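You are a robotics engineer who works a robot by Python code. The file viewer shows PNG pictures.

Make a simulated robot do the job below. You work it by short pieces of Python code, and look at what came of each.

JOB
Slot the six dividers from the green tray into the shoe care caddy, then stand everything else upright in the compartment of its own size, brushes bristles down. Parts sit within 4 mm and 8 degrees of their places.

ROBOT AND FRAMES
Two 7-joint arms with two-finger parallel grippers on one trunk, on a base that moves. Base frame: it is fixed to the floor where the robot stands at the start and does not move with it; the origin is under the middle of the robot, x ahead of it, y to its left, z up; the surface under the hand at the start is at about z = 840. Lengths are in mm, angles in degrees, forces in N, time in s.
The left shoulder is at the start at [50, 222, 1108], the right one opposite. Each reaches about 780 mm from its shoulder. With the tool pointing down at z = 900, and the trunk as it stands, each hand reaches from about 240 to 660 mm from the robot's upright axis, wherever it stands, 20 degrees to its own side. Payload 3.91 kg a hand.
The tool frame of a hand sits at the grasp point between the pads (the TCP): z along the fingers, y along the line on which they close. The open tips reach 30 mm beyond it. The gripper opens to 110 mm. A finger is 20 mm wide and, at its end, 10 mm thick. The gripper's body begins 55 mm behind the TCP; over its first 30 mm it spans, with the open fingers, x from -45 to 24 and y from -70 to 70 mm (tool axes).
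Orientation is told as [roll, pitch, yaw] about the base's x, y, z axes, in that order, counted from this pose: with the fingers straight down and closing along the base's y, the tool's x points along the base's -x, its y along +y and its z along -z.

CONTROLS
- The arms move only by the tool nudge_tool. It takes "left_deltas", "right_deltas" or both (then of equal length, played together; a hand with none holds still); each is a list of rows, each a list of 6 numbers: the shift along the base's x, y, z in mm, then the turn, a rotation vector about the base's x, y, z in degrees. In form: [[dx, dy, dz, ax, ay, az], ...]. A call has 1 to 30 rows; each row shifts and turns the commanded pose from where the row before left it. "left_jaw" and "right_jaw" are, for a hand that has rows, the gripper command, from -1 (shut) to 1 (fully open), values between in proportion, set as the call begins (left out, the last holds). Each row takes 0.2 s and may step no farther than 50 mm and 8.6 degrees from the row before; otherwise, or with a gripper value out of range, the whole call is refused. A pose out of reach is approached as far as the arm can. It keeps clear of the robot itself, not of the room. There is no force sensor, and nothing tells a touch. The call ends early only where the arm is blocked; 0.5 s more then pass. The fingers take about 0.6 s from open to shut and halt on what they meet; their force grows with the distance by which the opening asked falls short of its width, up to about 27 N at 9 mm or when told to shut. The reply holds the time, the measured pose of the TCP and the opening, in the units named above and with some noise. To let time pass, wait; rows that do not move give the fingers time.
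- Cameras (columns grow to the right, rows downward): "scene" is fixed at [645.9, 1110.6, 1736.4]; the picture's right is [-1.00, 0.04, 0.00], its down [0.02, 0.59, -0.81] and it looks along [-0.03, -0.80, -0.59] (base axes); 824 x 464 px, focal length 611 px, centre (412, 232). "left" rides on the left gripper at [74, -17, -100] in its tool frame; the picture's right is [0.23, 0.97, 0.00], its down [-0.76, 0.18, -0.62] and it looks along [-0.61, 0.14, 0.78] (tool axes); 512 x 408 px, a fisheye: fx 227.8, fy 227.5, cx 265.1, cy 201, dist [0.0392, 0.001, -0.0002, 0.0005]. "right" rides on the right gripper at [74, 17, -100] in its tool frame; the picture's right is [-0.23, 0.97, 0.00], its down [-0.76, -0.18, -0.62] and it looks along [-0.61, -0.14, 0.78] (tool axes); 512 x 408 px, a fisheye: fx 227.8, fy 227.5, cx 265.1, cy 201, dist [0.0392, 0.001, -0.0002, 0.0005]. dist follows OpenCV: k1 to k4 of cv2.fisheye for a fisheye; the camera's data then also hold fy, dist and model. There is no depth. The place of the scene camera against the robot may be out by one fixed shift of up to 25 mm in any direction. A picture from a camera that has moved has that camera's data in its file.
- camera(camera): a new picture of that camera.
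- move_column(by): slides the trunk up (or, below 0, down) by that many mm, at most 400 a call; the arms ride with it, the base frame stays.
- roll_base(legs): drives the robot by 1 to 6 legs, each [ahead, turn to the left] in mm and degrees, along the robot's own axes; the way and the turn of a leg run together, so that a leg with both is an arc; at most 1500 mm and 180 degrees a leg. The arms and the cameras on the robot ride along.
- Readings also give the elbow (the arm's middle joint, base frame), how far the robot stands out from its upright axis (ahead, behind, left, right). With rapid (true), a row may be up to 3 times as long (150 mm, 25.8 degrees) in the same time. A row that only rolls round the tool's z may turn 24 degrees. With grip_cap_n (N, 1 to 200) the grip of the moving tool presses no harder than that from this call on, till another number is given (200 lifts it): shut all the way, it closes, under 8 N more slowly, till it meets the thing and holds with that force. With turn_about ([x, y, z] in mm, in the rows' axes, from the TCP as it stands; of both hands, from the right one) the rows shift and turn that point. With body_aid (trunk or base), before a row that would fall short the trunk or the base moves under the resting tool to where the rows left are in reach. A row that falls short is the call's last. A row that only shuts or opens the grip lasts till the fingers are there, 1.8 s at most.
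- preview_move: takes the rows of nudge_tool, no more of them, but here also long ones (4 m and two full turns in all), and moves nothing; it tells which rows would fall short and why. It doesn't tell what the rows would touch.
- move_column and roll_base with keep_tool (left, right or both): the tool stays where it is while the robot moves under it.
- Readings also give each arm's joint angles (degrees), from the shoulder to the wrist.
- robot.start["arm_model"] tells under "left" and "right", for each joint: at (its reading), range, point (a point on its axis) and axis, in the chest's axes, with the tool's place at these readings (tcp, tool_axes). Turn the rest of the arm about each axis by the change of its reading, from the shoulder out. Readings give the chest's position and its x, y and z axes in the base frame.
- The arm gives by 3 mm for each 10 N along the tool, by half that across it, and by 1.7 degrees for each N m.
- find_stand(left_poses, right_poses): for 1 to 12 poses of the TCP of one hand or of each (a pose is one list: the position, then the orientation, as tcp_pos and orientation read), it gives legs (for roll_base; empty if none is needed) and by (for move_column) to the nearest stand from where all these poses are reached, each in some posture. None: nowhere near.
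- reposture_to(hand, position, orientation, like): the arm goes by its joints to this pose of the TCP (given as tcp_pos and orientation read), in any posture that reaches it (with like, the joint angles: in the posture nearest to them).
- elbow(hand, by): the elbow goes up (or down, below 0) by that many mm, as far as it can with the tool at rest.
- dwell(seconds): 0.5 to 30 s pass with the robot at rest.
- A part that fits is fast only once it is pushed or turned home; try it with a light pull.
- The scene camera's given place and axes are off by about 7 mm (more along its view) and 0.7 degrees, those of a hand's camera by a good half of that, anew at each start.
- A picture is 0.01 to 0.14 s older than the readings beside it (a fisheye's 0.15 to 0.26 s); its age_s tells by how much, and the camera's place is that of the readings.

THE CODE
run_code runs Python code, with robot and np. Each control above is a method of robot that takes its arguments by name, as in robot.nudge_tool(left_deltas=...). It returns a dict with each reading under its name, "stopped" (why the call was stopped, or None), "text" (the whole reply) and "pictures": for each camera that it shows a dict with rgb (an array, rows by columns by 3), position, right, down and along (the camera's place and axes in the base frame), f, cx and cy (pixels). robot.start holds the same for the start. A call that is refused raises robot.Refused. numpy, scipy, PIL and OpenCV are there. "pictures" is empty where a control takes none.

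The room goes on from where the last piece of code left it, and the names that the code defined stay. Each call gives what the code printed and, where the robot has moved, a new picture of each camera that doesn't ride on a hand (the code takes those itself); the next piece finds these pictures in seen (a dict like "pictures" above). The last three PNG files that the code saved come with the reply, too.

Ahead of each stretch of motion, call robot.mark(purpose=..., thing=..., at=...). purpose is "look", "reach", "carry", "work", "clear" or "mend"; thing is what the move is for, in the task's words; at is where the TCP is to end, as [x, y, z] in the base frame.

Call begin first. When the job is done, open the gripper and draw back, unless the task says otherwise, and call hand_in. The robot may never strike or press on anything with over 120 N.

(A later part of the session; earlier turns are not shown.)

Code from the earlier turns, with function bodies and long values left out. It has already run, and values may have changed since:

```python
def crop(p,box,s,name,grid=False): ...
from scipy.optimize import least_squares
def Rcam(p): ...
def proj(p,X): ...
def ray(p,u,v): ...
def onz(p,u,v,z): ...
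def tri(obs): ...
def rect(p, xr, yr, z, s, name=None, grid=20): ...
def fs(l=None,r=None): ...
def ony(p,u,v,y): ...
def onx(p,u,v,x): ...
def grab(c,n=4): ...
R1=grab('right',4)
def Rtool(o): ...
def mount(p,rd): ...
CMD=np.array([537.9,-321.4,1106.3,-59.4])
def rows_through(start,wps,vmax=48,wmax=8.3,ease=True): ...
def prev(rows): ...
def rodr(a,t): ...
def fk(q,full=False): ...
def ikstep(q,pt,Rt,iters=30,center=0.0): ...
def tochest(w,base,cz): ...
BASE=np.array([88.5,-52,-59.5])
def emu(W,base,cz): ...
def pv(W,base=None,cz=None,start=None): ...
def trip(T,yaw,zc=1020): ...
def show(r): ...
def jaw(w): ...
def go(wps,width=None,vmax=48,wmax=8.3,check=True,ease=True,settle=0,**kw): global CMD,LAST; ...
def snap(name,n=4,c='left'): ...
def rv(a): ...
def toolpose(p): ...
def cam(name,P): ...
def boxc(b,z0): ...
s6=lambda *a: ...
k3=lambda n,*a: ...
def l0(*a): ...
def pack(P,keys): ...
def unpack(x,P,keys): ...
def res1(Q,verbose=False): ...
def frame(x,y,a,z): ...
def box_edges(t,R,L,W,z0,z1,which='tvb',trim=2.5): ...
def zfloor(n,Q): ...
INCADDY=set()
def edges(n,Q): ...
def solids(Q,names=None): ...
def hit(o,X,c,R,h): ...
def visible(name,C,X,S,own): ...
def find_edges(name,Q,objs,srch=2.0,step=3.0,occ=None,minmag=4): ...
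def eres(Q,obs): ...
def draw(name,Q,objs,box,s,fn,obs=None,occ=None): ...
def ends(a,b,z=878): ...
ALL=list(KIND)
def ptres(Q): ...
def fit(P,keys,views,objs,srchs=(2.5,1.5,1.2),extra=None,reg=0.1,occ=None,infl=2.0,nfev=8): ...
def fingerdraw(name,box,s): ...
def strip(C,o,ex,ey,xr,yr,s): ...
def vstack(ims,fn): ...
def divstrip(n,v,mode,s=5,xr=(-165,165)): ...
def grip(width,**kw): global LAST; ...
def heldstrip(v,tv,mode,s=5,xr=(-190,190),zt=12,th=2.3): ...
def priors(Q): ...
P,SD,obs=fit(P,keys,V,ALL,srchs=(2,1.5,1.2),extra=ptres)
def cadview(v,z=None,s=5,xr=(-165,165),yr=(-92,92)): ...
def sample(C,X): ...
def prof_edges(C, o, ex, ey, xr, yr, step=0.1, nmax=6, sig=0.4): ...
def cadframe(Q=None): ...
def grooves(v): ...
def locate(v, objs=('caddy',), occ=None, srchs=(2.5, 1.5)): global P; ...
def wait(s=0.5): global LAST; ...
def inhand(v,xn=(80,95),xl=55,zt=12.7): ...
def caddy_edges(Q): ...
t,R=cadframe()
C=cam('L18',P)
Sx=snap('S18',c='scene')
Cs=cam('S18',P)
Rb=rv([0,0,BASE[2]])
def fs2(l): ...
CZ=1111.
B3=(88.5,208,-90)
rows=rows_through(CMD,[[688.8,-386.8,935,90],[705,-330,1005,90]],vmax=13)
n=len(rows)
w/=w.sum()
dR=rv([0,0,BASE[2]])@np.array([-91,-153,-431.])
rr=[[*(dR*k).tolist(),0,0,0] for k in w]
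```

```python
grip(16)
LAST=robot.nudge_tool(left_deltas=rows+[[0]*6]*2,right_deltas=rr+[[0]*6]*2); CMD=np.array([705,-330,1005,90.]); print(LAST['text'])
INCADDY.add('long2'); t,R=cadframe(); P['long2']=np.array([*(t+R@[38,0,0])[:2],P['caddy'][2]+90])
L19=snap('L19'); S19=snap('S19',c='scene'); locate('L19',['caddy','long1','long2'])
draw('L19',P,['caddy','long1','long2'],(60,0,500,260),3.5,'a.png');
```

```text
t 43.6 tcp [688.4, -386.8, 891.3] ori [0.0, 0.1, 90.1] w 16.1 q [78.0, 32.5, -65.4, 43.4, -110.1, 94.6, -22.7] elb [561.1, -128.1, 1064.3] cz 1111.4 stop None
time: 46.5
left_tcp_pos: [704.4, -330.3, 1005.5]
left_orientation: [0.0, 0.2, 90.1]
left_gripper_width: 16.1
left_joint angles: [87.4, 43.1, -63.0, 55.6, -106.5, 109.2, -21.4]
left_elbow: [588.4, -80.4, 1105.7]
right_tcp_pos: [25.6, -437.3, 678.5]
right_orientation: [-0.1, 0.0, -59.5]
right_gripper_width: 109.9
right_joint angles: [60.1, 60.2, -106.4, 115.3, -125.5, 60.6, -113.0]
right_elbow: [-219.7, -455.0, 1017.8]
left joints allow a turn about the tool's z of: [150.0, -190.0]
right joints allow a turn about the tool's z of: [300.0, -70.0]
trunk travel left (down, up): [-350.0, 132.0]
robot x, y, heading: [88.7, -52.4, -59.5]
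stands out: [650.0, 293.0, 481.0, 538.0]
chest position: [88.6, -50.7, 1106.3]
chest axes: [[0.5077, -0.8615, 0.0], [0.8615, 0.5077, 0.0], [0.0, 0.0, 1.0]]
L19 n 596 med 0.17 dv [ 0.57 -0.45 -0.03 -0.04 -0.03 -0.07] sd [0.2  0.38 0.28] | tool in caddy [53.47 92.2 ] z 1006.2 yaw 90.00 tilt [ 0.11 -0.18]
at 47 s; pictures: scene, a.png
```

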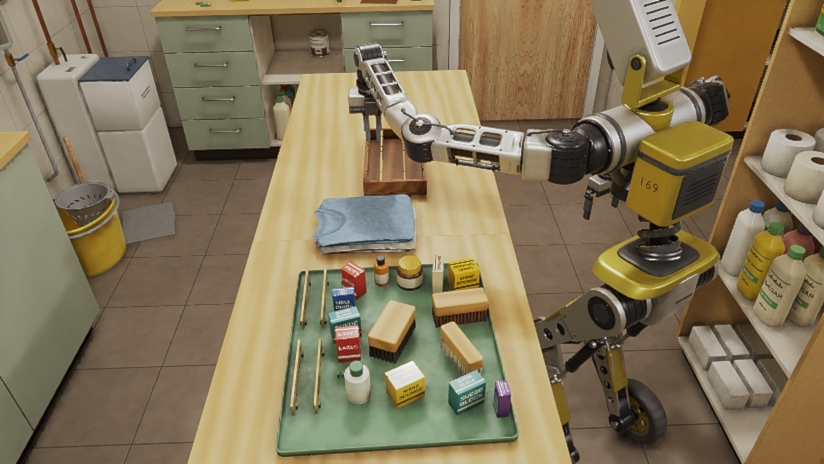

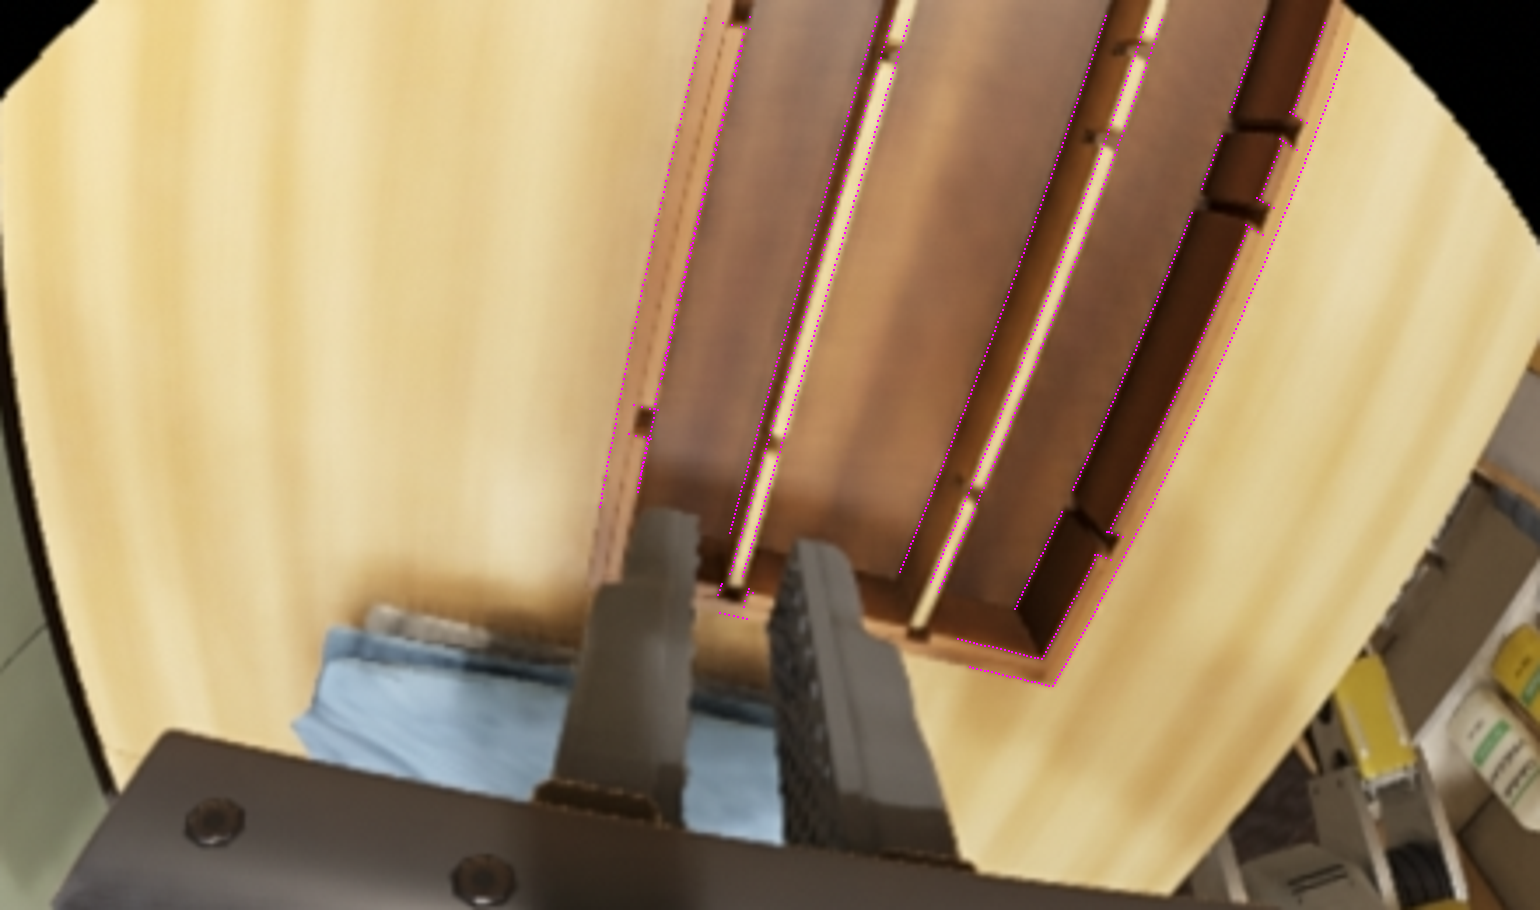

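```python
robot.mark(purpose='clear',thing='idle right arm',at=[26,-437,679])
LAST=robot.elbow(hand='right',by=-195); print(LAST['text'])
```

```text
time: 49.4
left_tcp_pos: [704.3, -330.5, 1005.4]
left_orientation: [0.0, 0.1, 90.1]
left_gripper_width: 16.1
left_joint angles: [87.3, 43.1, -63.1, 55.6, -106.6, 109.1, -21.4]
left_elbow: [588.4, -80.4, 1105.7]
right_tcp_pos: [26.2, -438.0, 678.2]
right_orientation: [-0.1, 0.1, -59.5]
right_gripper_width: 109.9
right_joint angles: [-9.0, 22.2, -9.6, 115.1, -159.5, 101.2, -162.2]
right_elbow: [-181.2, -241.7, 828.6]
trunk travel left (down, up): [-350.0, 132.0]
robot x, y, heading: [88.7, -52.4, -59.5]
stands out: [650.0, 293.0, 481.0, 395.0]
chest position: [89.9, -50.1, 1107.7]
chest axes: [[0.5077, -0.8615, 0.0], [0.8615, 0.5077, 0.0001], [0.0, -0.0001, 1.0]]
at 49 s; pictures: scene
```

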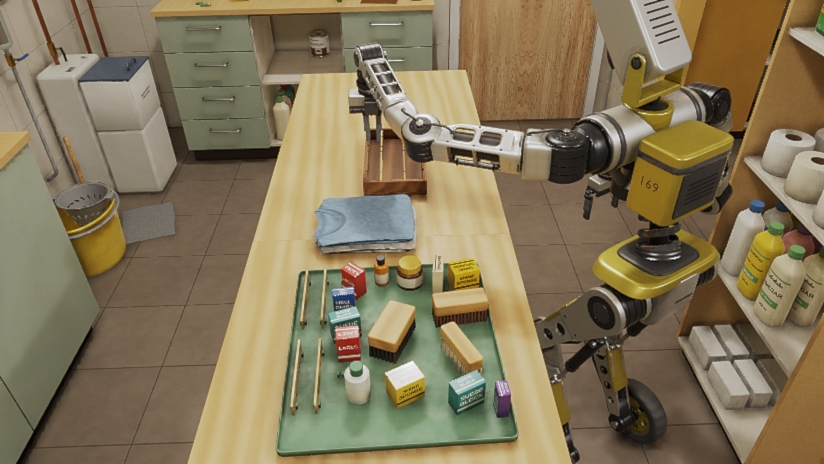

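```python
def roll(legs):
    global BASE,CMD,LAST,CZ
    b0=BASE.copy(); r=robot.roll_base(legs=legs); LAST=r
    cp=np.array(r['chest position']); ax=np.array(r['chest axes'][0]); 
    BASE=np.array([*r['robot x, y, heading'][:2],np.degrees(np.arctan2(ax[1],ax[0]))]); CZ=cp[2]
    dh=BASE[2]-b0[2]; yaw=r['left_orientation'][2]; yaw+=360*np.round((CMD[3]+dh-yaw)/360)
    CMD=np.array([*r['left_tcp_pos'],yaw])
    print('base',BASE,'stands out',r['stands out'],'relb',r['right_elbow']); show(r)
    if r['stopped']: print(r['text']); raise RuntimeError('base stopped')
    return r
for n,d in (('s1',-5),('s2',-6),('s3',-3),('s4',-1.5)): P[n][:2]+=d*np.array([-0.032,1])
P['ds'][0]=155.5
robot.mark(purpose='reach',thing='short divider',at=[838,352,886])
roll([[0,-30.5],[-265,0]])
print([P[n] for n in ('s1','s2','s3','s4')])
```

```text
base [ 91.4  204.5  -90.15] stands out [649.0, 293.0, 482.0, 396.0] relb [-241.5, 180.6, 833.2]
t 53.0 tcp [478.3, -348.5, 1006.2] ori [0.0, 0.0, 59.3] w 16.1 q [87.3, 43.3, -63.1, 55.6, -106.5, 109.1, -21.5] elb [501.3, -75.7, 1106.1] cz 1107.0 stop None
[array([844.22, 146.11,  91.93]), array([804.59, 144.55,  91.93]), array([837.71, 352.4 ,  91.73]), array([798.11, 350.3 ,  91.75])]
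at 53 s; pictures: scene
```

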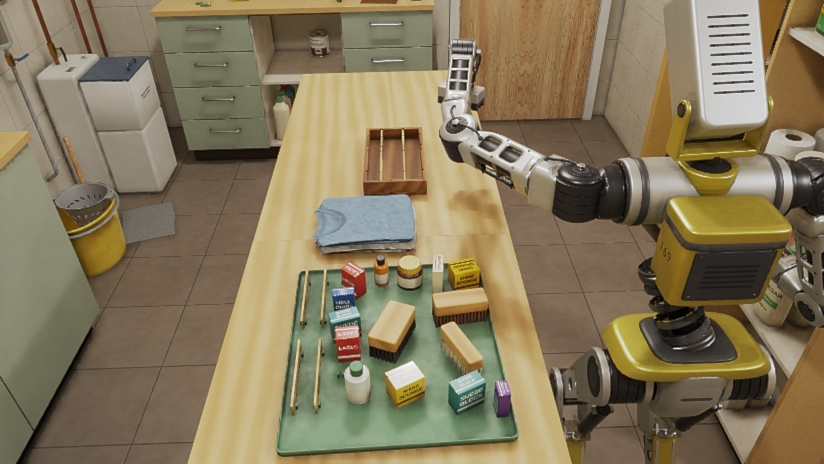

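```python
go([[700,-160,1005,70],[810,130,1000,85],[837.7,345,960,91.7],[837.7,352.4,930,91.7]],width=14,settle=3)
TRAY=[n for n in ALL if n not in INCADDY and n!='caddy']
def rel(v,n):
    # fit object n alone in view v with the view pose as given; report in tool frame
    global P
    P.setdefault('v_'+v,np.zeros(6)); b0=P[n].copy()
    for sr in (3,2,1.5):
        obs=find_edges(v,P,[n],sr,occ=[k for k in ALL])
        def f(x):
            Q=dict(P); Q[n]=np.r_[x,P[n][3:]]; e=eres(Q,obs); e=np.sign(e)*np.sqrt(np.log1p(e**2))
            return np.r_[e/2,(x-b0[:3])/[3,3,3]]
        s=least_squares(f,P[n][:3]); P[n]=np.r_[s.x,P[n][3:]]
    e=eres(P,obs); sd=np.sqrt(np.diag(np.linalg.inv(s.jac.T@s.jac))); tt,Rt=cam(v,P)['tool']
    print(n,'n',len(e),'med %.2f'%(np.median(np.abs(e))*.45),'was',b0[:3],'now',P[n][:3],'sd',sd,'| obj - tool',P[n][:2]-tt[:2],'tool z %.1f yaw %.2f'%(tt[2],np.degrees(np.arctan2(-Rt[1,0],-Rt[0,0]))))
    return P[n][:2]-tt[:2]
L20=snap('L20'); rel('L20','s3')
draw('L20',P,ALL,(60,0,500,260),3.5,'a.png');
```

```text
22 rows; cmd [837.7 352.4 930.   91.7]
t 57.4 tcp [836.9, 351.3, 931.2] ori [-0.1, 0.2, 91.6] w 14.3 q [88.4, 132.0, -87.6, 43.3, -90.1, 91.5, -86.9] elb [546.1, 338.4, 1113.7] cz 1107.3 stop None
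s3 n 66 med 0.17 was [837.71 352.4   91.73] now [836.99 350.47  91.92] sd [0.15 0.61 0.2 ] | obj - tool [ 0.41 -0.49] tool z 931.4 yaw 91.59
at 57 s; pictures: scene, a.png
```

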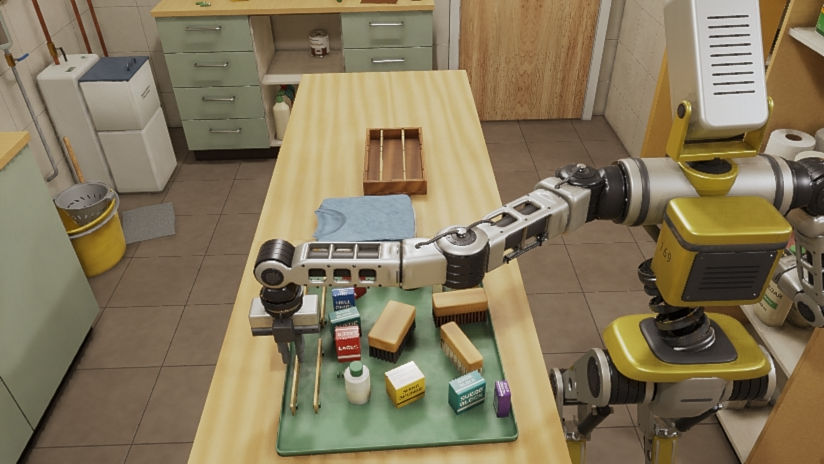

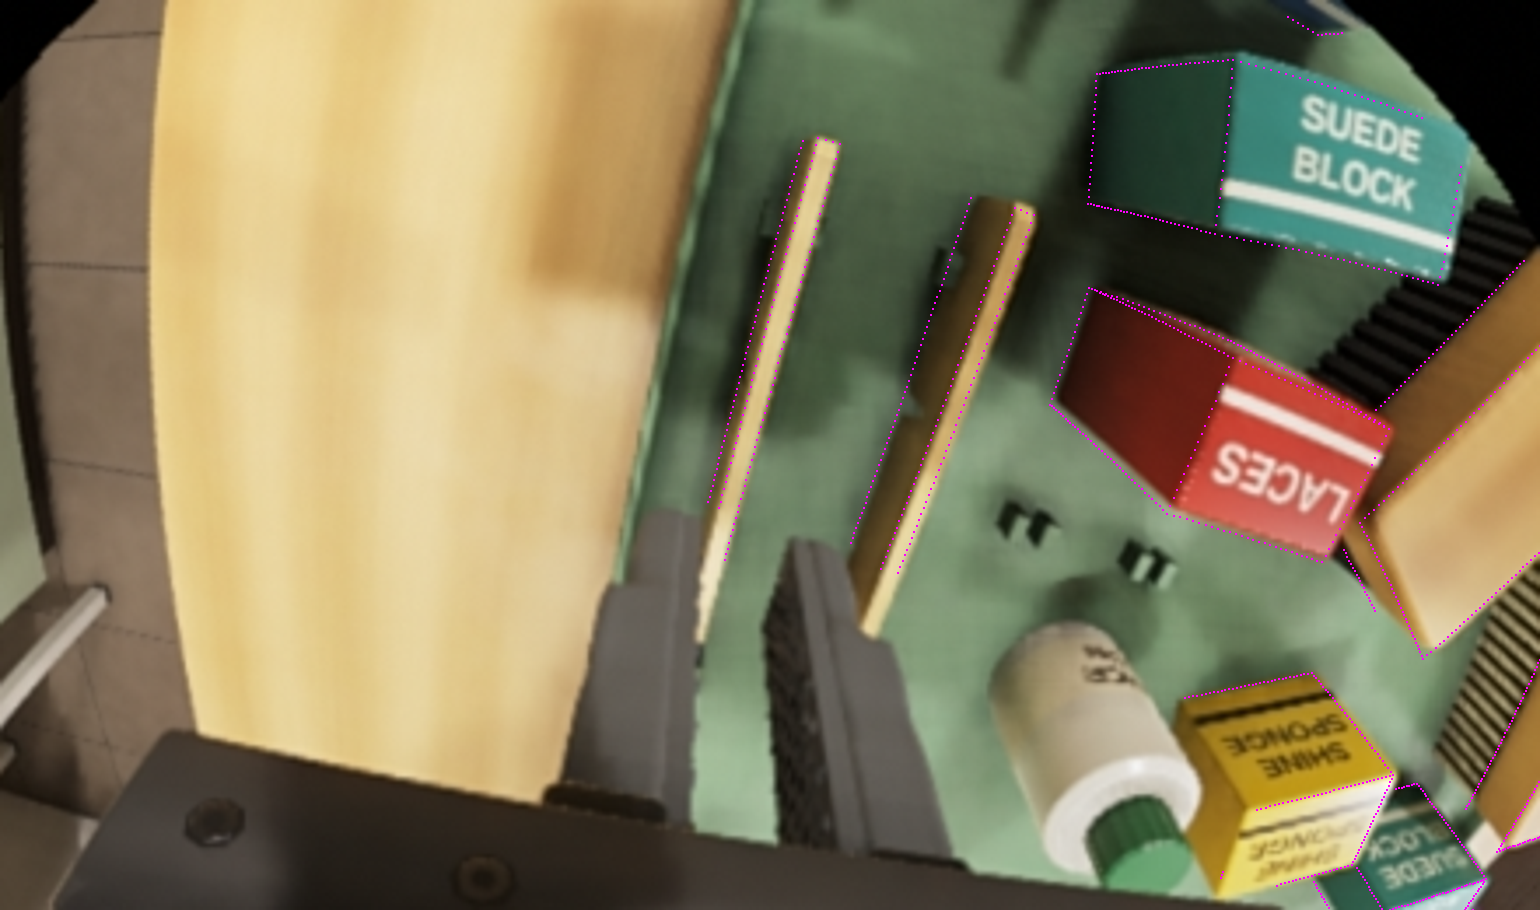

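```python
go([[838.4,352.2,885,92.0]],vmax=24,settle=1)
grip(0)
L21=snap('L21'); P['v_L21']=np.zeros(6)
robot.mark(purpose='carry',thing='short divider',at=[651.6,-323.8,893])
go([[838.2,352.2,925,92.0],[825,320,985,88]],vmax=35,settle=0)
L22=snap('L22'); P['v_L22']=np.zeros(6); S22=snap('S22',c='scene')
vstack([heldstrip('L21','L21','top',12,(-10,110),zt=12.7),heldstrip('L22','L22','top',12,(-10,110),zt=12.7)],'a.png')
crop(L22,(120,0,400,260),4,'b.png',20)
```

```text
3 rows; cmd [838.4 352.2 885.   92. ]
t 58.3 tcp [838.3, 350.5, 884.2] ori [-0.1, 0.2, 92.1] w 14.3 q [94.8, 131.4, -94.8, 41.9, -91.1, 86.7, -87.1] elb [550.5, 338.7, 1089.2] cz 1107.3 stop None
t 58.9 tcp [838.3, 350.5, 884.2] ori [-0.1, 0.2, 92.0] w 3.3 q [94.7, 131.4, -94.8, 41.9, -91.1, 86.8, -87.1] elb [550.1, 333.7, 1093.0] cz 1107.3 stop None
5 rows; cmd [825. 320. 985.  88.]
t 60.4 tcp [824.8, 320.3, 984.2] ori [0.1, 0.3, 88.1] w 3.3 q [81.9, 134.3, -79.8, 52.7, -87.8, 96.9, -82.9] elb [537.8, 345.1, 1138.4] cz 1107.6 stop None
at 60 s; pictures: scene, a.png, b.png
```

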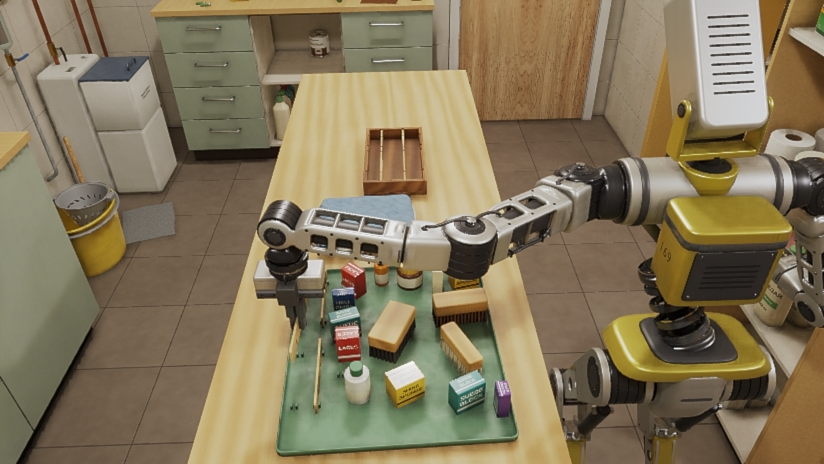

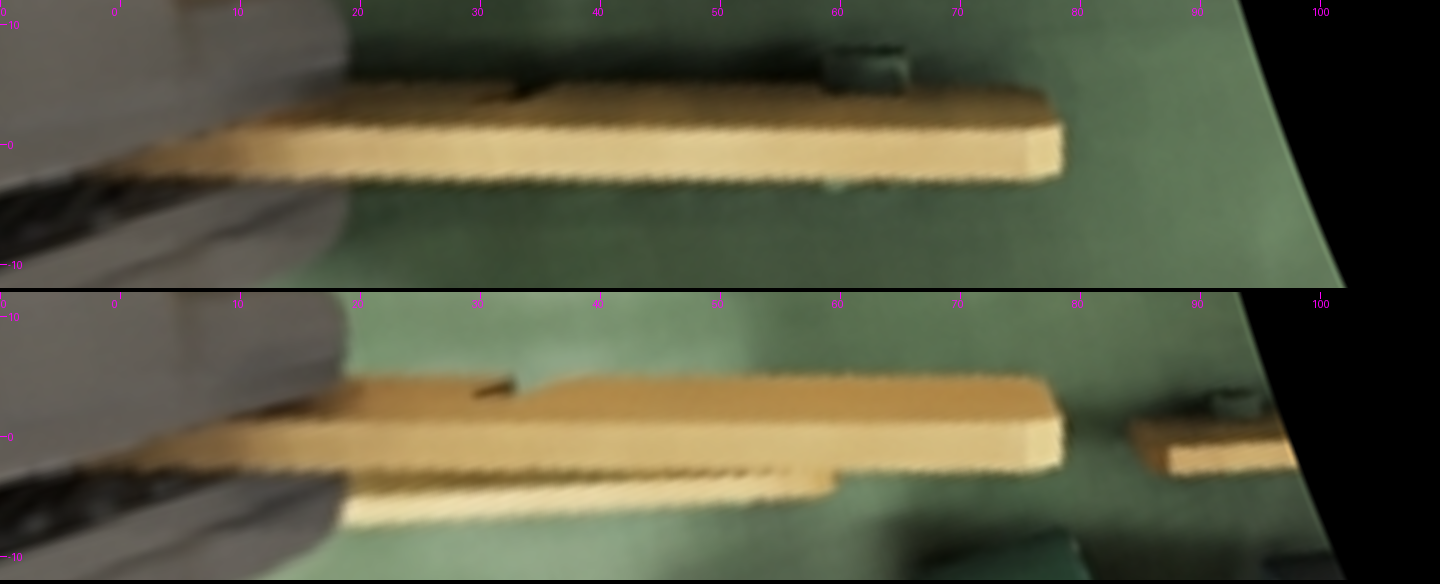

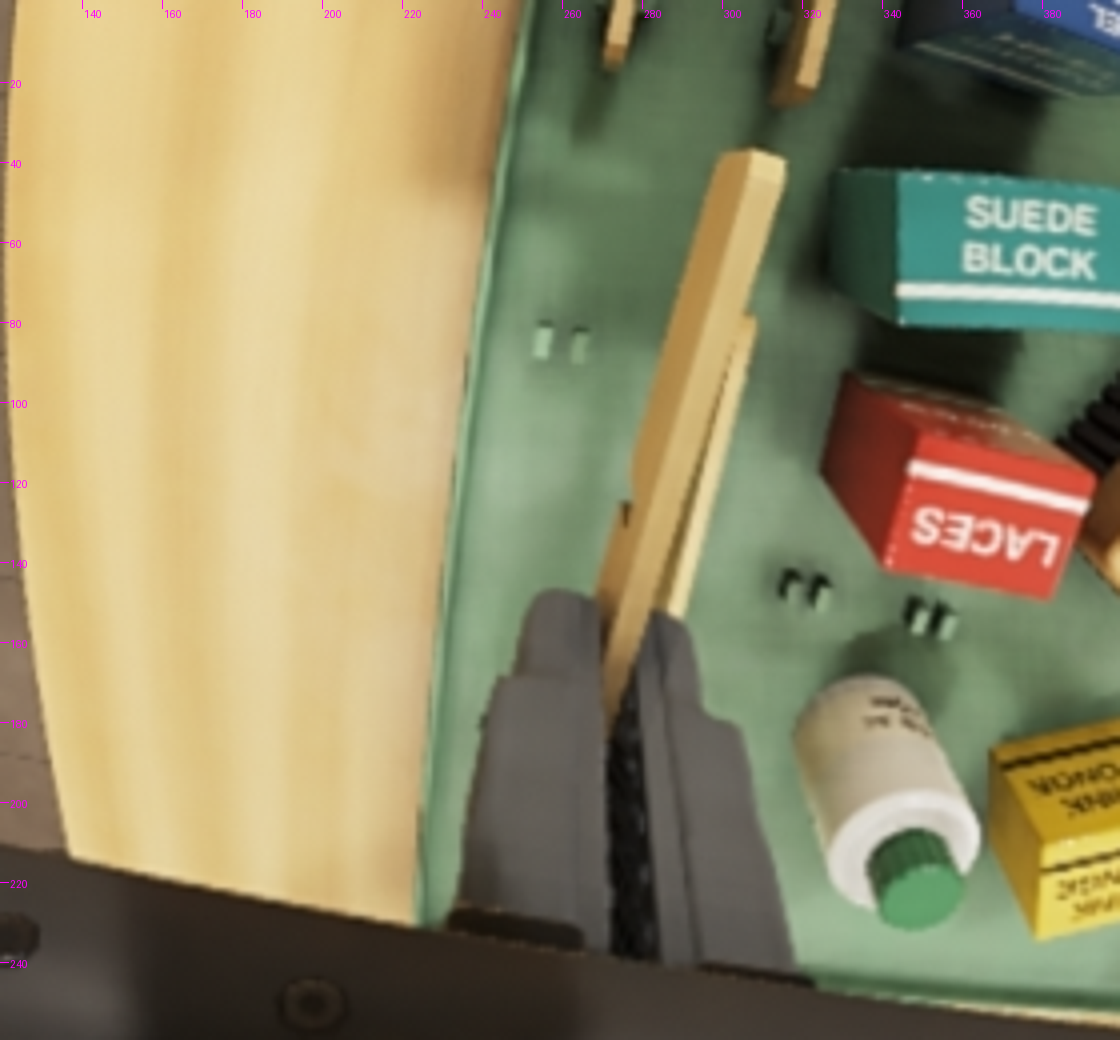

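```python
roll([[62,0]])
go([[790,60,995,62],[715,-200,985,22],[651.6,-324.4,958,-0.1],[651.6,-324.4,933,-0.1]],settle=3)
HS=[(np.array([0,0.6,27.]),np.eye(3),np.array([79,2.5,15.5]))]
def shortcheck(v,gy,zt=12):
    p=snap(v); p['held']=HS; objs=['caddy']+sorted(INCADDY); loc=locate(v,objs)
    C=cam(v,P); tt,Rt=C['tool']; o=tt+Rt[:,2]*zt; t,R=cadframe()
    e=prof_edges(C,o,Rt[:,0],Rt[:,1],(72,88),(-.5,1.8),nmax=2); la=[prof_edges(C,o+Rt[:,0]*x,Rt[:,1],Rt[:,0],(-3.5,5),(-4,4),nmax=2) for x in (30,70)]
    print(' end',e,'lat',la)
    for nm,x in (('long1',-26.5),('long2',37.6)):
        X=t+R@[x,gy,0]+[0,0,879.9-t[2]]
        if visible(v,C,X[None],[],'x')[0]: print(' notch',nm,prof_edges(C,t+R[:,0]*x+[0,0,879.9-t[2]],R[:,1],R[:,0],(gy-7,gy+7),(-1,1),nmax=3))
    print(' groove',prof_edges(C,t-R[:,0]*77,R[:,1],R[:,0],(gy-7,gy+7),(-1,1),nmax=3))
    return loc
shortcheck('L23',98.2)
draw('L23',P,['caddy']+sorted(INCADDY),(60,0,500,260),3.5,'a.png');
```

```text
base [ 88.5  141.6  -90.09] stands out [346.0, 293.0, 791.0, 396.0] relb [-241.8, 114.4, 832.1]
t 61.5 tcp [824.1, 256.5, 983.0] ori [0.1, 0.3, 88.2] w 3.3 q [82.0, 134.4, -79.9, 52.7, -87.9, 96.9, -82.8] elb [539.3, 282.3, 1138.3] cz 1108.2 stop None
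18 rows; cmd [ 651.6 -324.4  933.    -0.1]
t 65.2 tcp [653.7, -323.0, 935.5] ori [0.0, 0.3, 0.0] w 3.3 q [76.2, 65.0, -62.3, 54.9, -103.3, 99.0, -102.4] elb [572.9, -49.7, 1084.3] cz 1109.5 stop None
L23 n 870 med 0.22 dv [-0.32 -0.52 -0.56 -0.08 -0.19 -0.11] sd [0.1  0.17 0.18] | tool in caddy [ 2.14 98.82] z 934.9 yaw -0.02 tilt [-0.11 -0.14]
 end [(78.3, -125), (79.4, 20)] lat [[(-3.0, 48), (2.8, -149)], [(-1.4, 48), (2.8, -187)]]
 groove [(93.4, -106), (98.8, 85), (103.2, 47)]
at 65 s; pictures: scene, a.png
```

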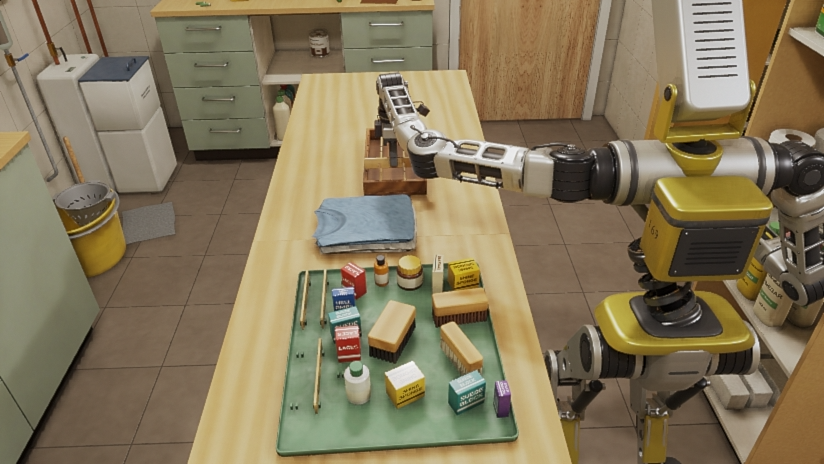

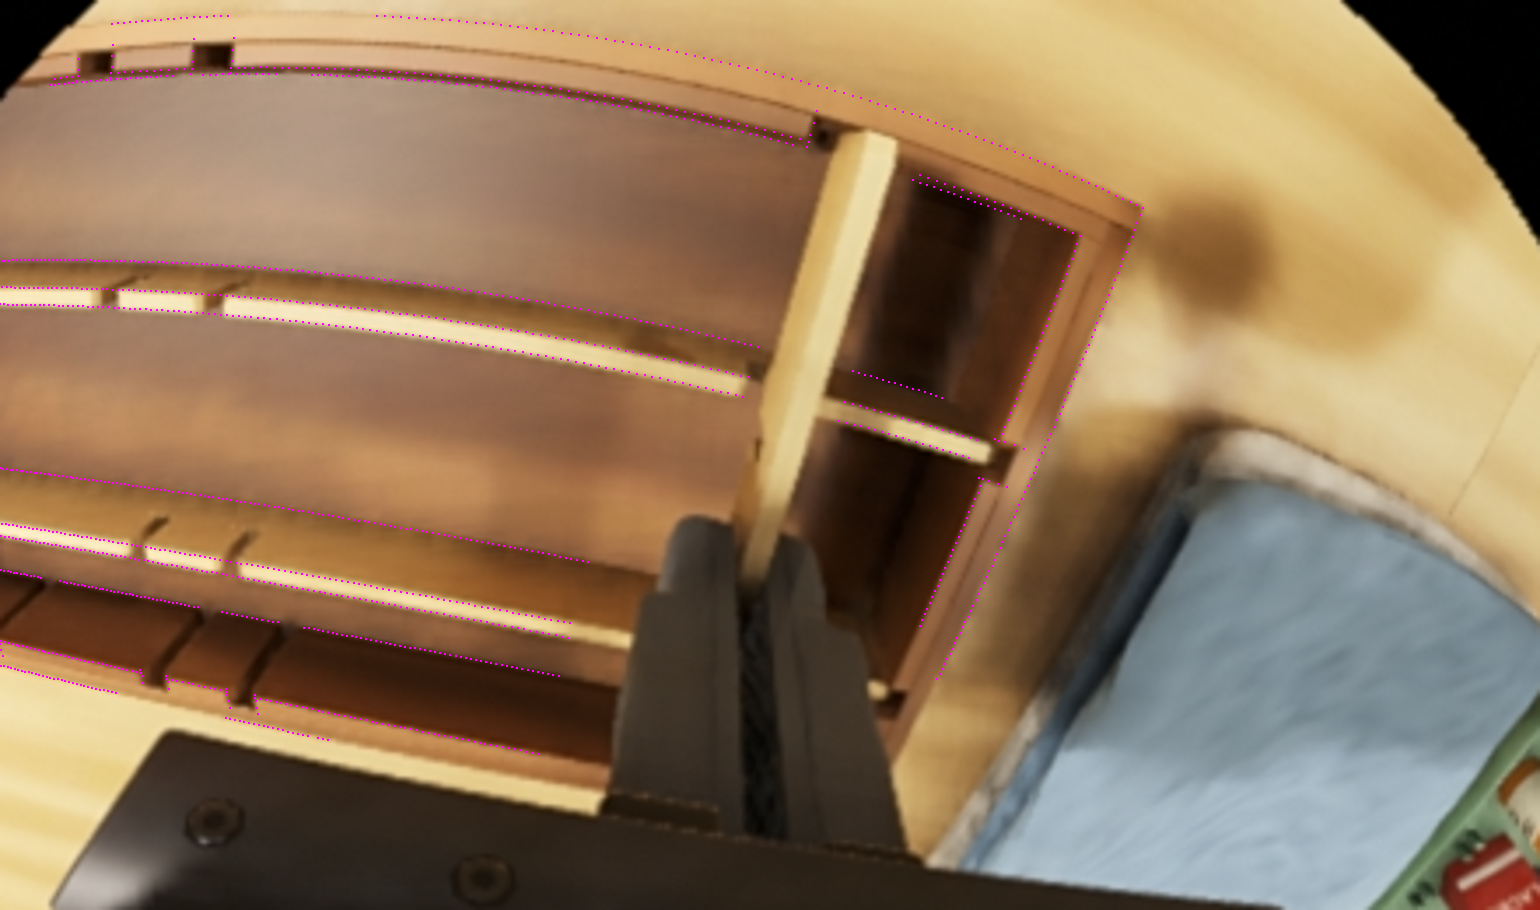

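```python
robot.mark(purpose='work',thing='short divider',at=[651,-324,892])
go([[650.3,-325.4,929,-0.15],[650.5,-325.2,889,-0.15]],vmax=7,settle=3)
shortcheck('L24',98.2)
draw('L24',P,['caddy']+sorted(INCADDY),(60,0,500,260),3.5,'a.png');
```

```text
11 rows; cmd [ 650.5  -325.2   889.     -0.15]
t 67.5 tcp [651.1, -324.9, 892.7] ori [-0.2, 0.0, -0.3] w 3.3 q [70.5, 64.8, -62.9, 55.2, -102.0, 92.8, -102.1] elb [574.1, -48.1, 1070.5] cz 1109.5 stop None
L24 n 802 med 0.22 dv [-0.31  0.68 -1.71 -0.09 -0.17 -0.12] sd [0.04 0.12 0.12] | tool in caddy [-0.58 97.64] z 891.0 yaw -0.35 tilt [ 0.15 -0.33]
 end [(75.6, -124), (79.1, 114)] lat [[(-1.5, 132), (2.7, -160)], [(-1.5, 125), (2.7, -241)]]
 groove [(93.7, -128), (95.6, 74), (102.7, 66)]
at 68 s; pictures: scene, a.png
```

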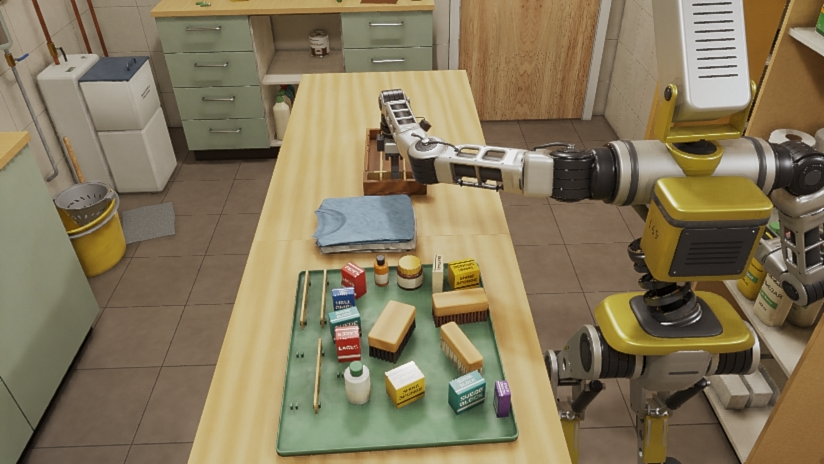

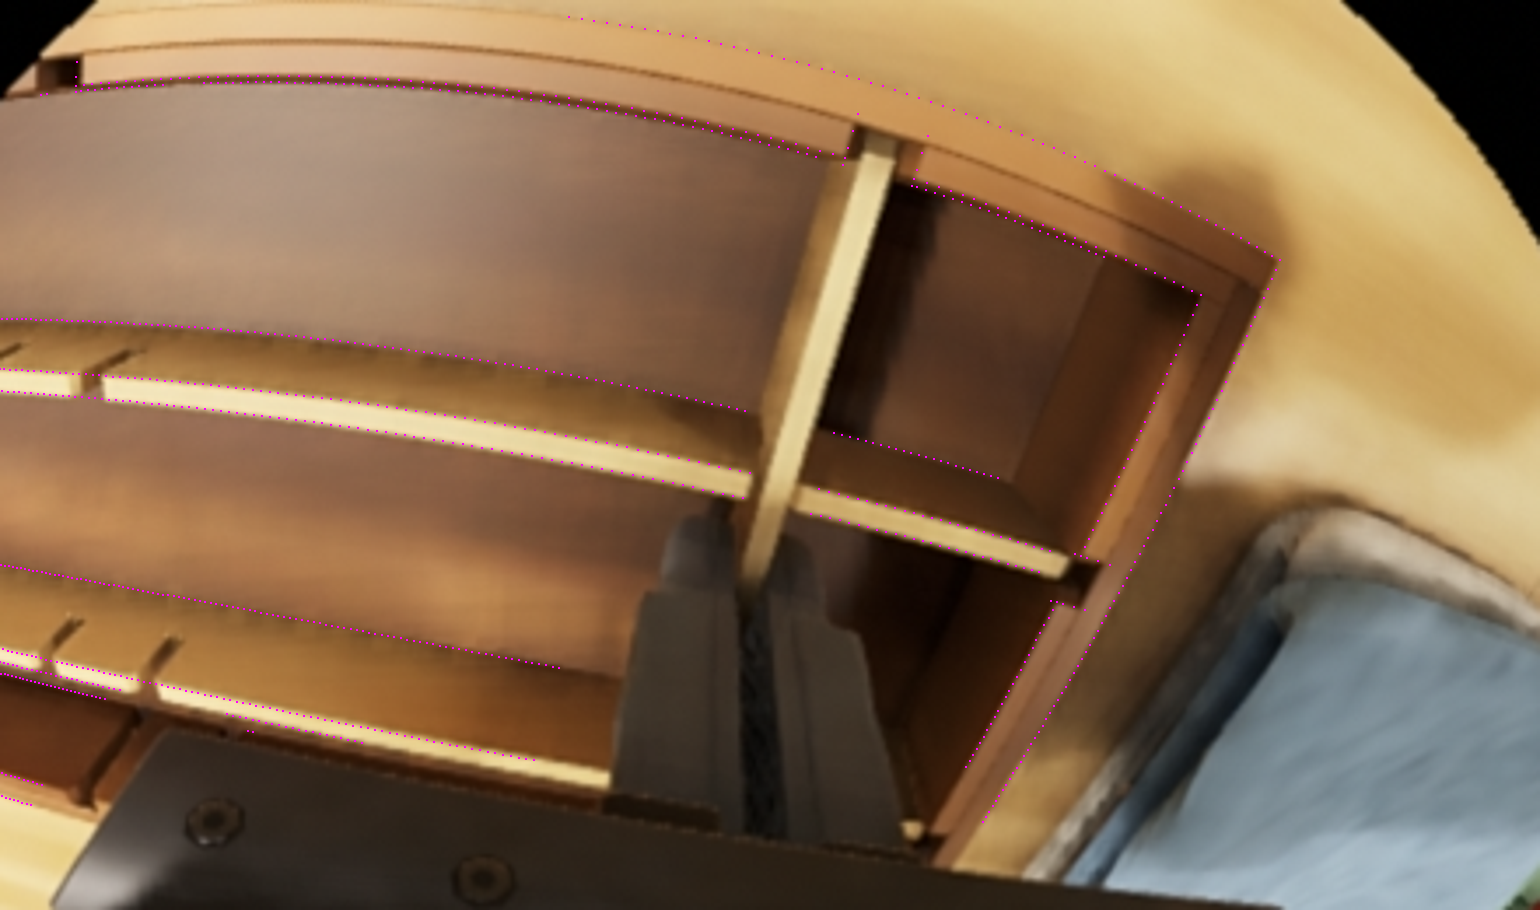

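```python
def put(n,cx,cy,a):
    t,R=cadframe(); P[n]=np.r_[(t+R@[cx,cy,0])[:2],P['caddy'][2]+a,P[n][3:]]; INCADDY.add(n)
robot.mark(purpose='clear',thing='short divider',at=[651,-325,945])
grip(14)
put('s3',0,98.2,0)
robot.mark(purpose='reach',thing='second short divider',at=[798,350,885])
go([[650.5,-325.2,935,0],[700,-220,990,15],[790,60,995,62],[799,325,972,90],[798.3,350.5,952,91.9],[798.3,350.5,930,91.9]],settle=3)
L25=snap('L25'); rel('L25','s4')
draw('L25',P,ALL,(60,0,500,260),3,'a.png');
```

```text
t 68.2 tcp [651.6, -324.8, 888.2] ori [0.2, 0.1, -0.4] w 13.9 q [70.3, 64.6, -63.0, 55.0, -101.9, 92.7, -102.0] elb [572.9, -50.1, 1070.6] cz 1109.4 stop None
21 rows; cmd [798.3 350.5 930.   91.9]
t 72.4 tcp [799.0, 349.8, 930.4] ori [0.1, 0.4, 91.6] w 13.9 q [88.5, 141.6, -88.4, 47.9, -89.3, 91.3, -92.0] elb [512.2, 313.9, 1111.7] cz 1106.9 stop None
s4 n 95 med 0.08 was [798.11 350.3   91.75] now [797.27 349.41  91.81] sd [0.13 0.58 0.17] | obj - tool [-1.93 -0.46] tool z 930.0 yaw 91.60
at 72 s; pictures: scene, a.png
```

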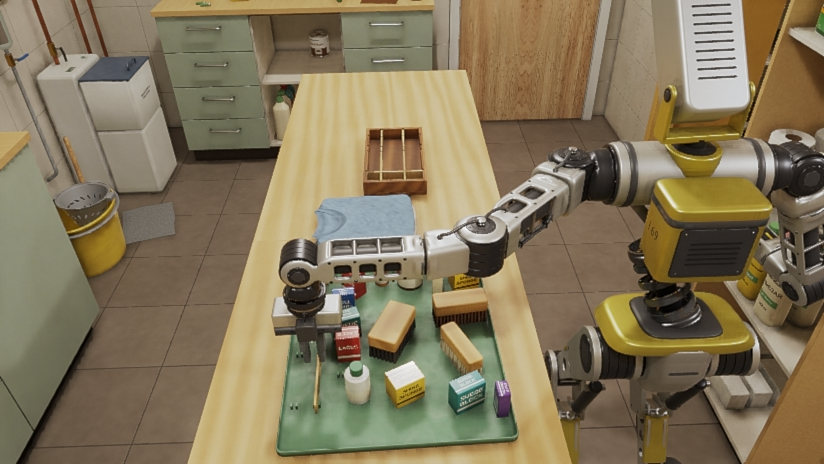

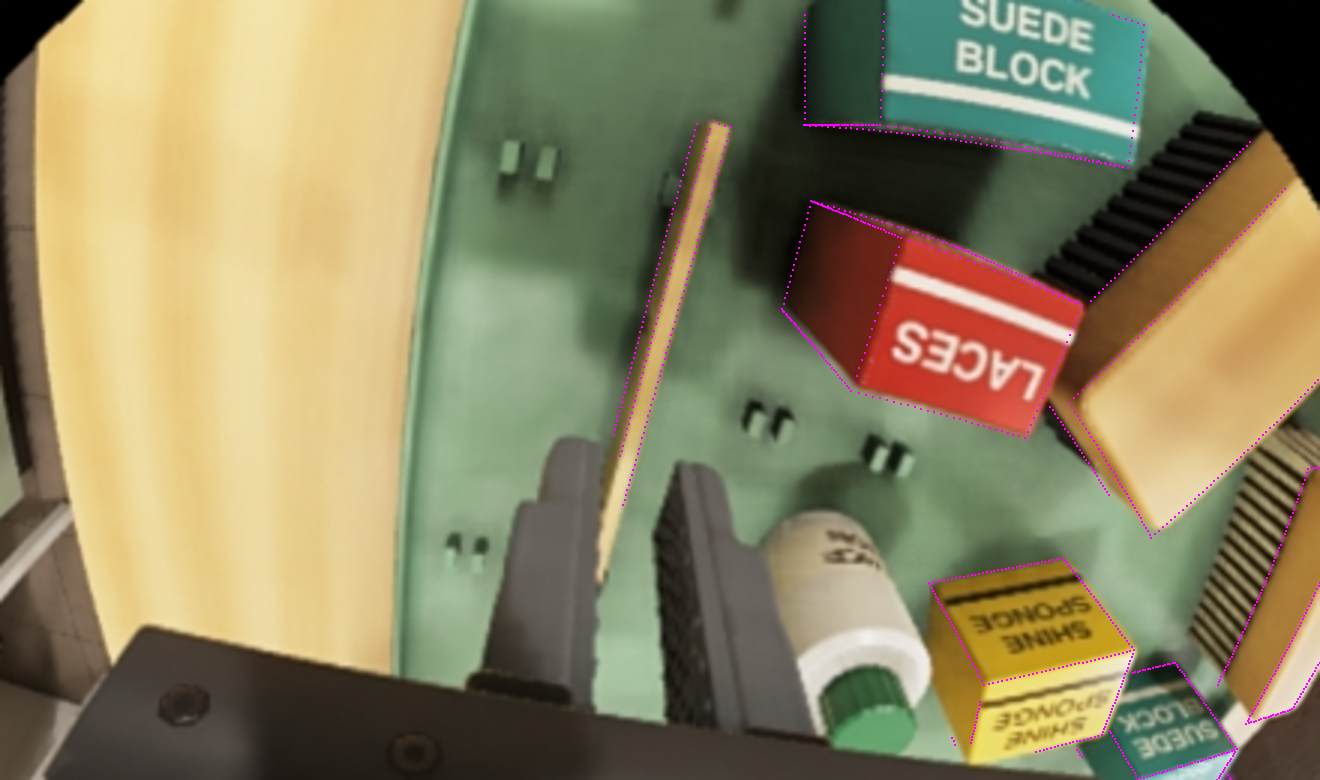

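```python
go([[797.0,350.3,885,92.0]],vmax=24,settle=1)
grip(0)
L26=snap('L26'); P['v_L26']=np.zeros(6)
robot.mark(purpose='carry',thing='second short divider',at=[651.6,-438.8,893])
go([[797,350.3,935,92.0],[800,315,990,88]],vmax=35)
L27=snap('L27'); P['v_L27']=np.zeros(6)
vstack([heldstrip('L26','L26','top',12,(-10,110),zt=12.7),heldstrip('L27','L27','top',12,(-10,110),zt=12.7)],'b.png')
C=cam('L27',P); tt,Rt=C['tool']; e=prof_edges(C,tt+Rt[:,2]*12,Rt[:,0],Rt[:,1],(72,88),(-.5,1.8),nmax=1); print(e)
assert LAST['left_gripper_width']>2 and abs(e[0][0]-78)<4 and abs(e[0][1])>25
roll([[100,0]])
go([[785,-40,995,58],[712,-310,985,20],[650.5,-440,958,-0.15],[650.5,-440,931,-0.15]],settle=3)
shortcheck('L28',-16.8)
draw('L28',P,['caddy']+sorted(INCADDY),(60,0,500,260),3.5,'a.png');
```

```text
3 rows; cmd [797.  350.3 885.   92. ]
t 73.3 tcp [797.4, 349.2, 884.3] ori [0.1, 0.4, 91.6] w 13.9 q [93.8, 142.1, -93.9, 48.4, -90.9, 86.9, -91.8] elb [512.9, 314.1, 1090.4] cz 1106.9 stop None
t 73.9 tcp [797.7, 349.2, 884.3] ori [0.0, 0.3, 91.8] w 3.0 q [93.8, 142.0, -93.9, 48.4, -90.9, 86.9, -91.8] elb [512.4, 311.6, 1089.9] cz 1106.9 stop None
5 rows; cmd [800. 315. 990.  88.]
t 75.4 tcp [800.8, 314.5, 991.2] ori [0.0, 0.1, 88.0] w 3.0 q [81.6, 141.4, -80.8, 53.3, -87.0, 96.9, -89.3] elb [513.6, 309.0, 1144.7] cz 1110.8 stop None
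[(78.3, -202)]
base [ 91.   42.1 -90.1] stands out [346.0, 293.0, 767.0, 396.0] relb [-242.2, 17.8, 835.1]
t 76.8 tcp [800.2, 215.9, 991.2] ori [0.0, 0.3, 88.0] w 3.0 q [81.8, 141.4, -80.8, 53.1, -86.9, 96.9, -89.4] elb [513.0, 208.2, 1144.7] cz 1109.1 stop None
19 rows; cmd [ 650.5  -440.    931.     -0.15]
t 80.6 tcp [650.1, -441.2, 929.5] ori [0.0, 0.2, -0.2] w 3.0 q [76.7, 60.4, -61.4, 49.1, -105.9, 98.3, -104.3] elb [562.0, -170.4, 1082.6] cz 1111.1 stop None
L28 n 1040 med 0.21 dv [-1.2  -1.84 -0.38 -0.08 -0.03 -0.16] sd [0.07 0.16 0.07] | tool in caddy [ -2.95 -21.18] z 928.7 yaw -0.33 tilt [-0.21 -0.08]
 end [(77.9, -67), (79.1, 26)] lat [[(-1.5, 56), (2.5, -141)], [(-1.5, 60), (2.6, -228)]]
 groove [(-22.1, 79), (-17.3, 52), (-11.9, -185)]
at 81 s; pictures: scene, b.png, a.png
```

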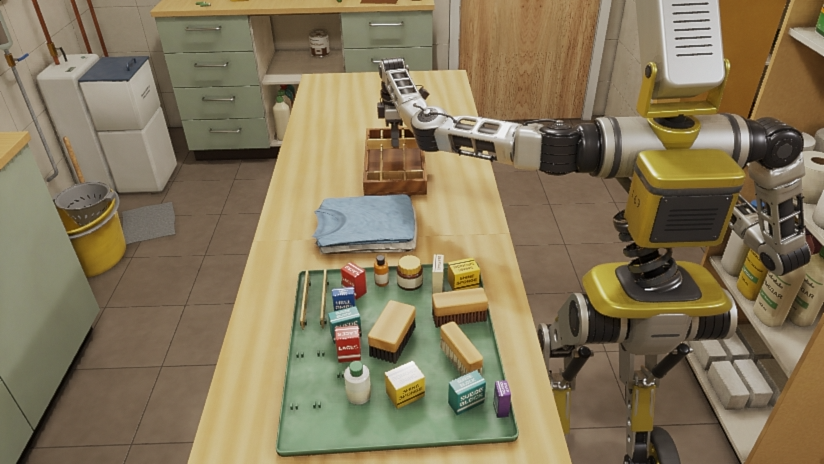

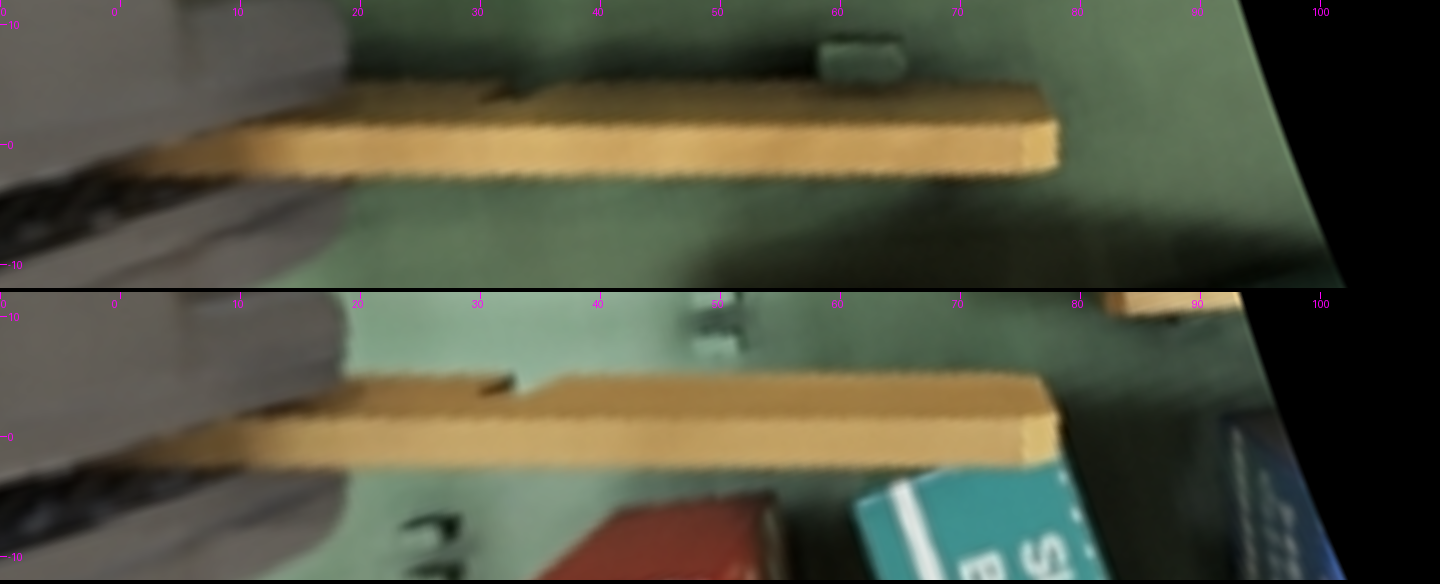

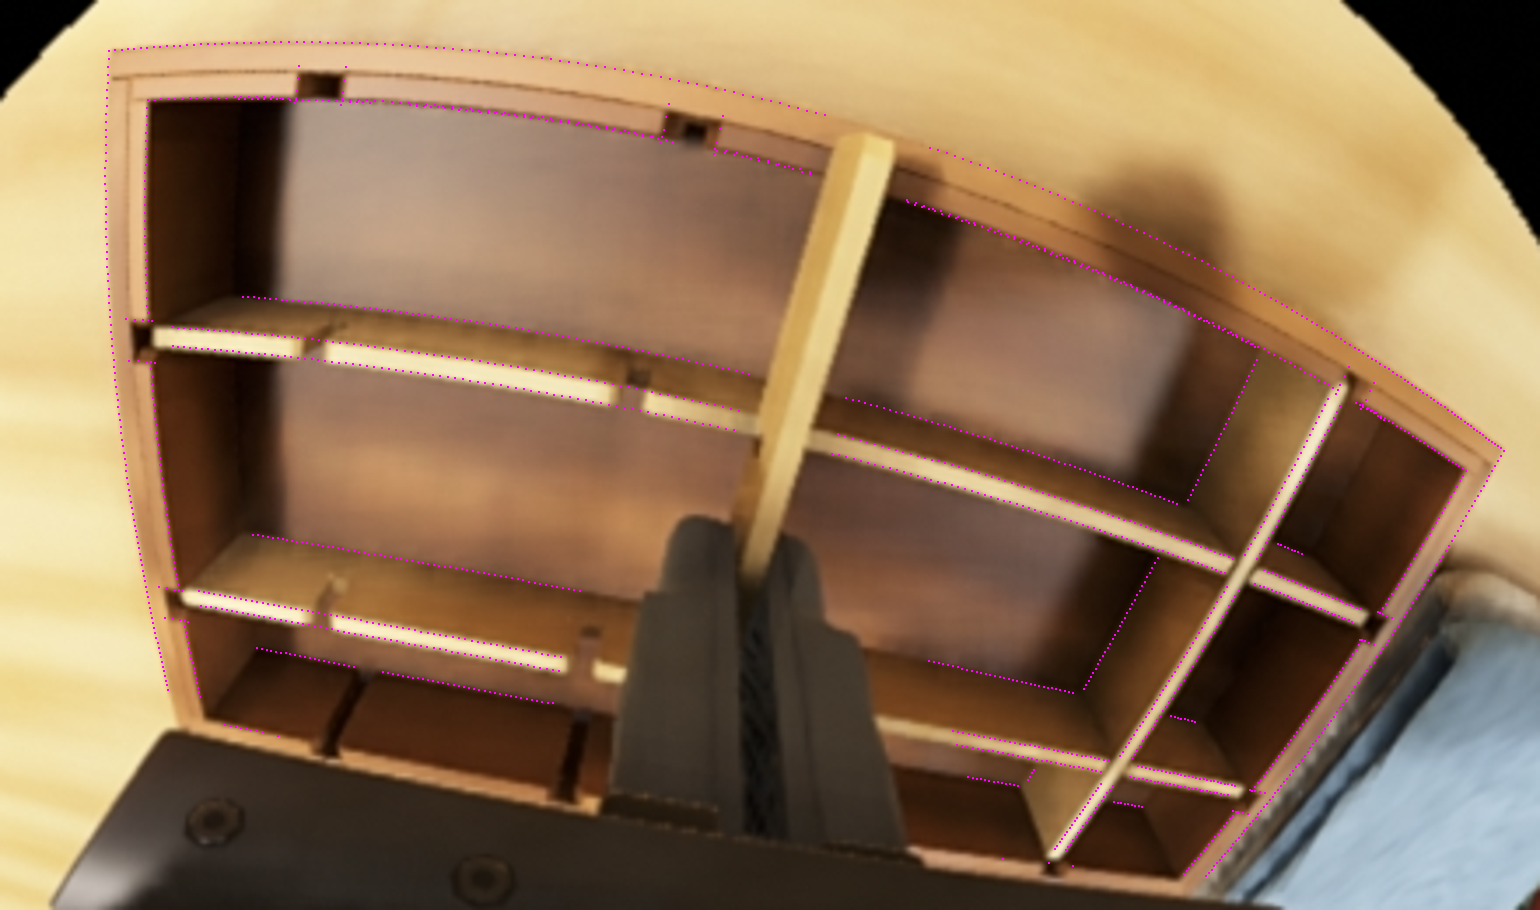

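```python
go([[652.8,-436.9,931,0.05]],vmax=7,settle=3)
shortcheck('L29',-16.8);
```

```text
4 rows; cmd [ 652.8  -436.9   931.      0.05]
t 81.5 tcp [651.6, -438.2, 930.0] ori [-0.2, 0.4, 0.4] w 3.0 q [76.6, 61.0, -61.3, 49.5, -105.8, 98.5, -104.0] elb [560.6, -166.0, 1082.5] cz 1111.1 stop None
L29 n 1089 med 0.22 dv [-0.31 -1.33 -0.66  0.01 -0.08 -0.14] sd [0.07 0.15 0.07] | tool in caddy [  0.27 -17.65] z 930.0 yaw 0.25 tilt [-0.23 -0.13]
 end [(78.0, -65), (81.3, 19)] lat [[(-1.5, 39), (2.5, -150)], [(-1.5, 53), (2.6, -231)]]
 groove [(-21.6, -90), (-19.1, 157), (-14.4, 42)]
at 82 s; pictures: scene
```

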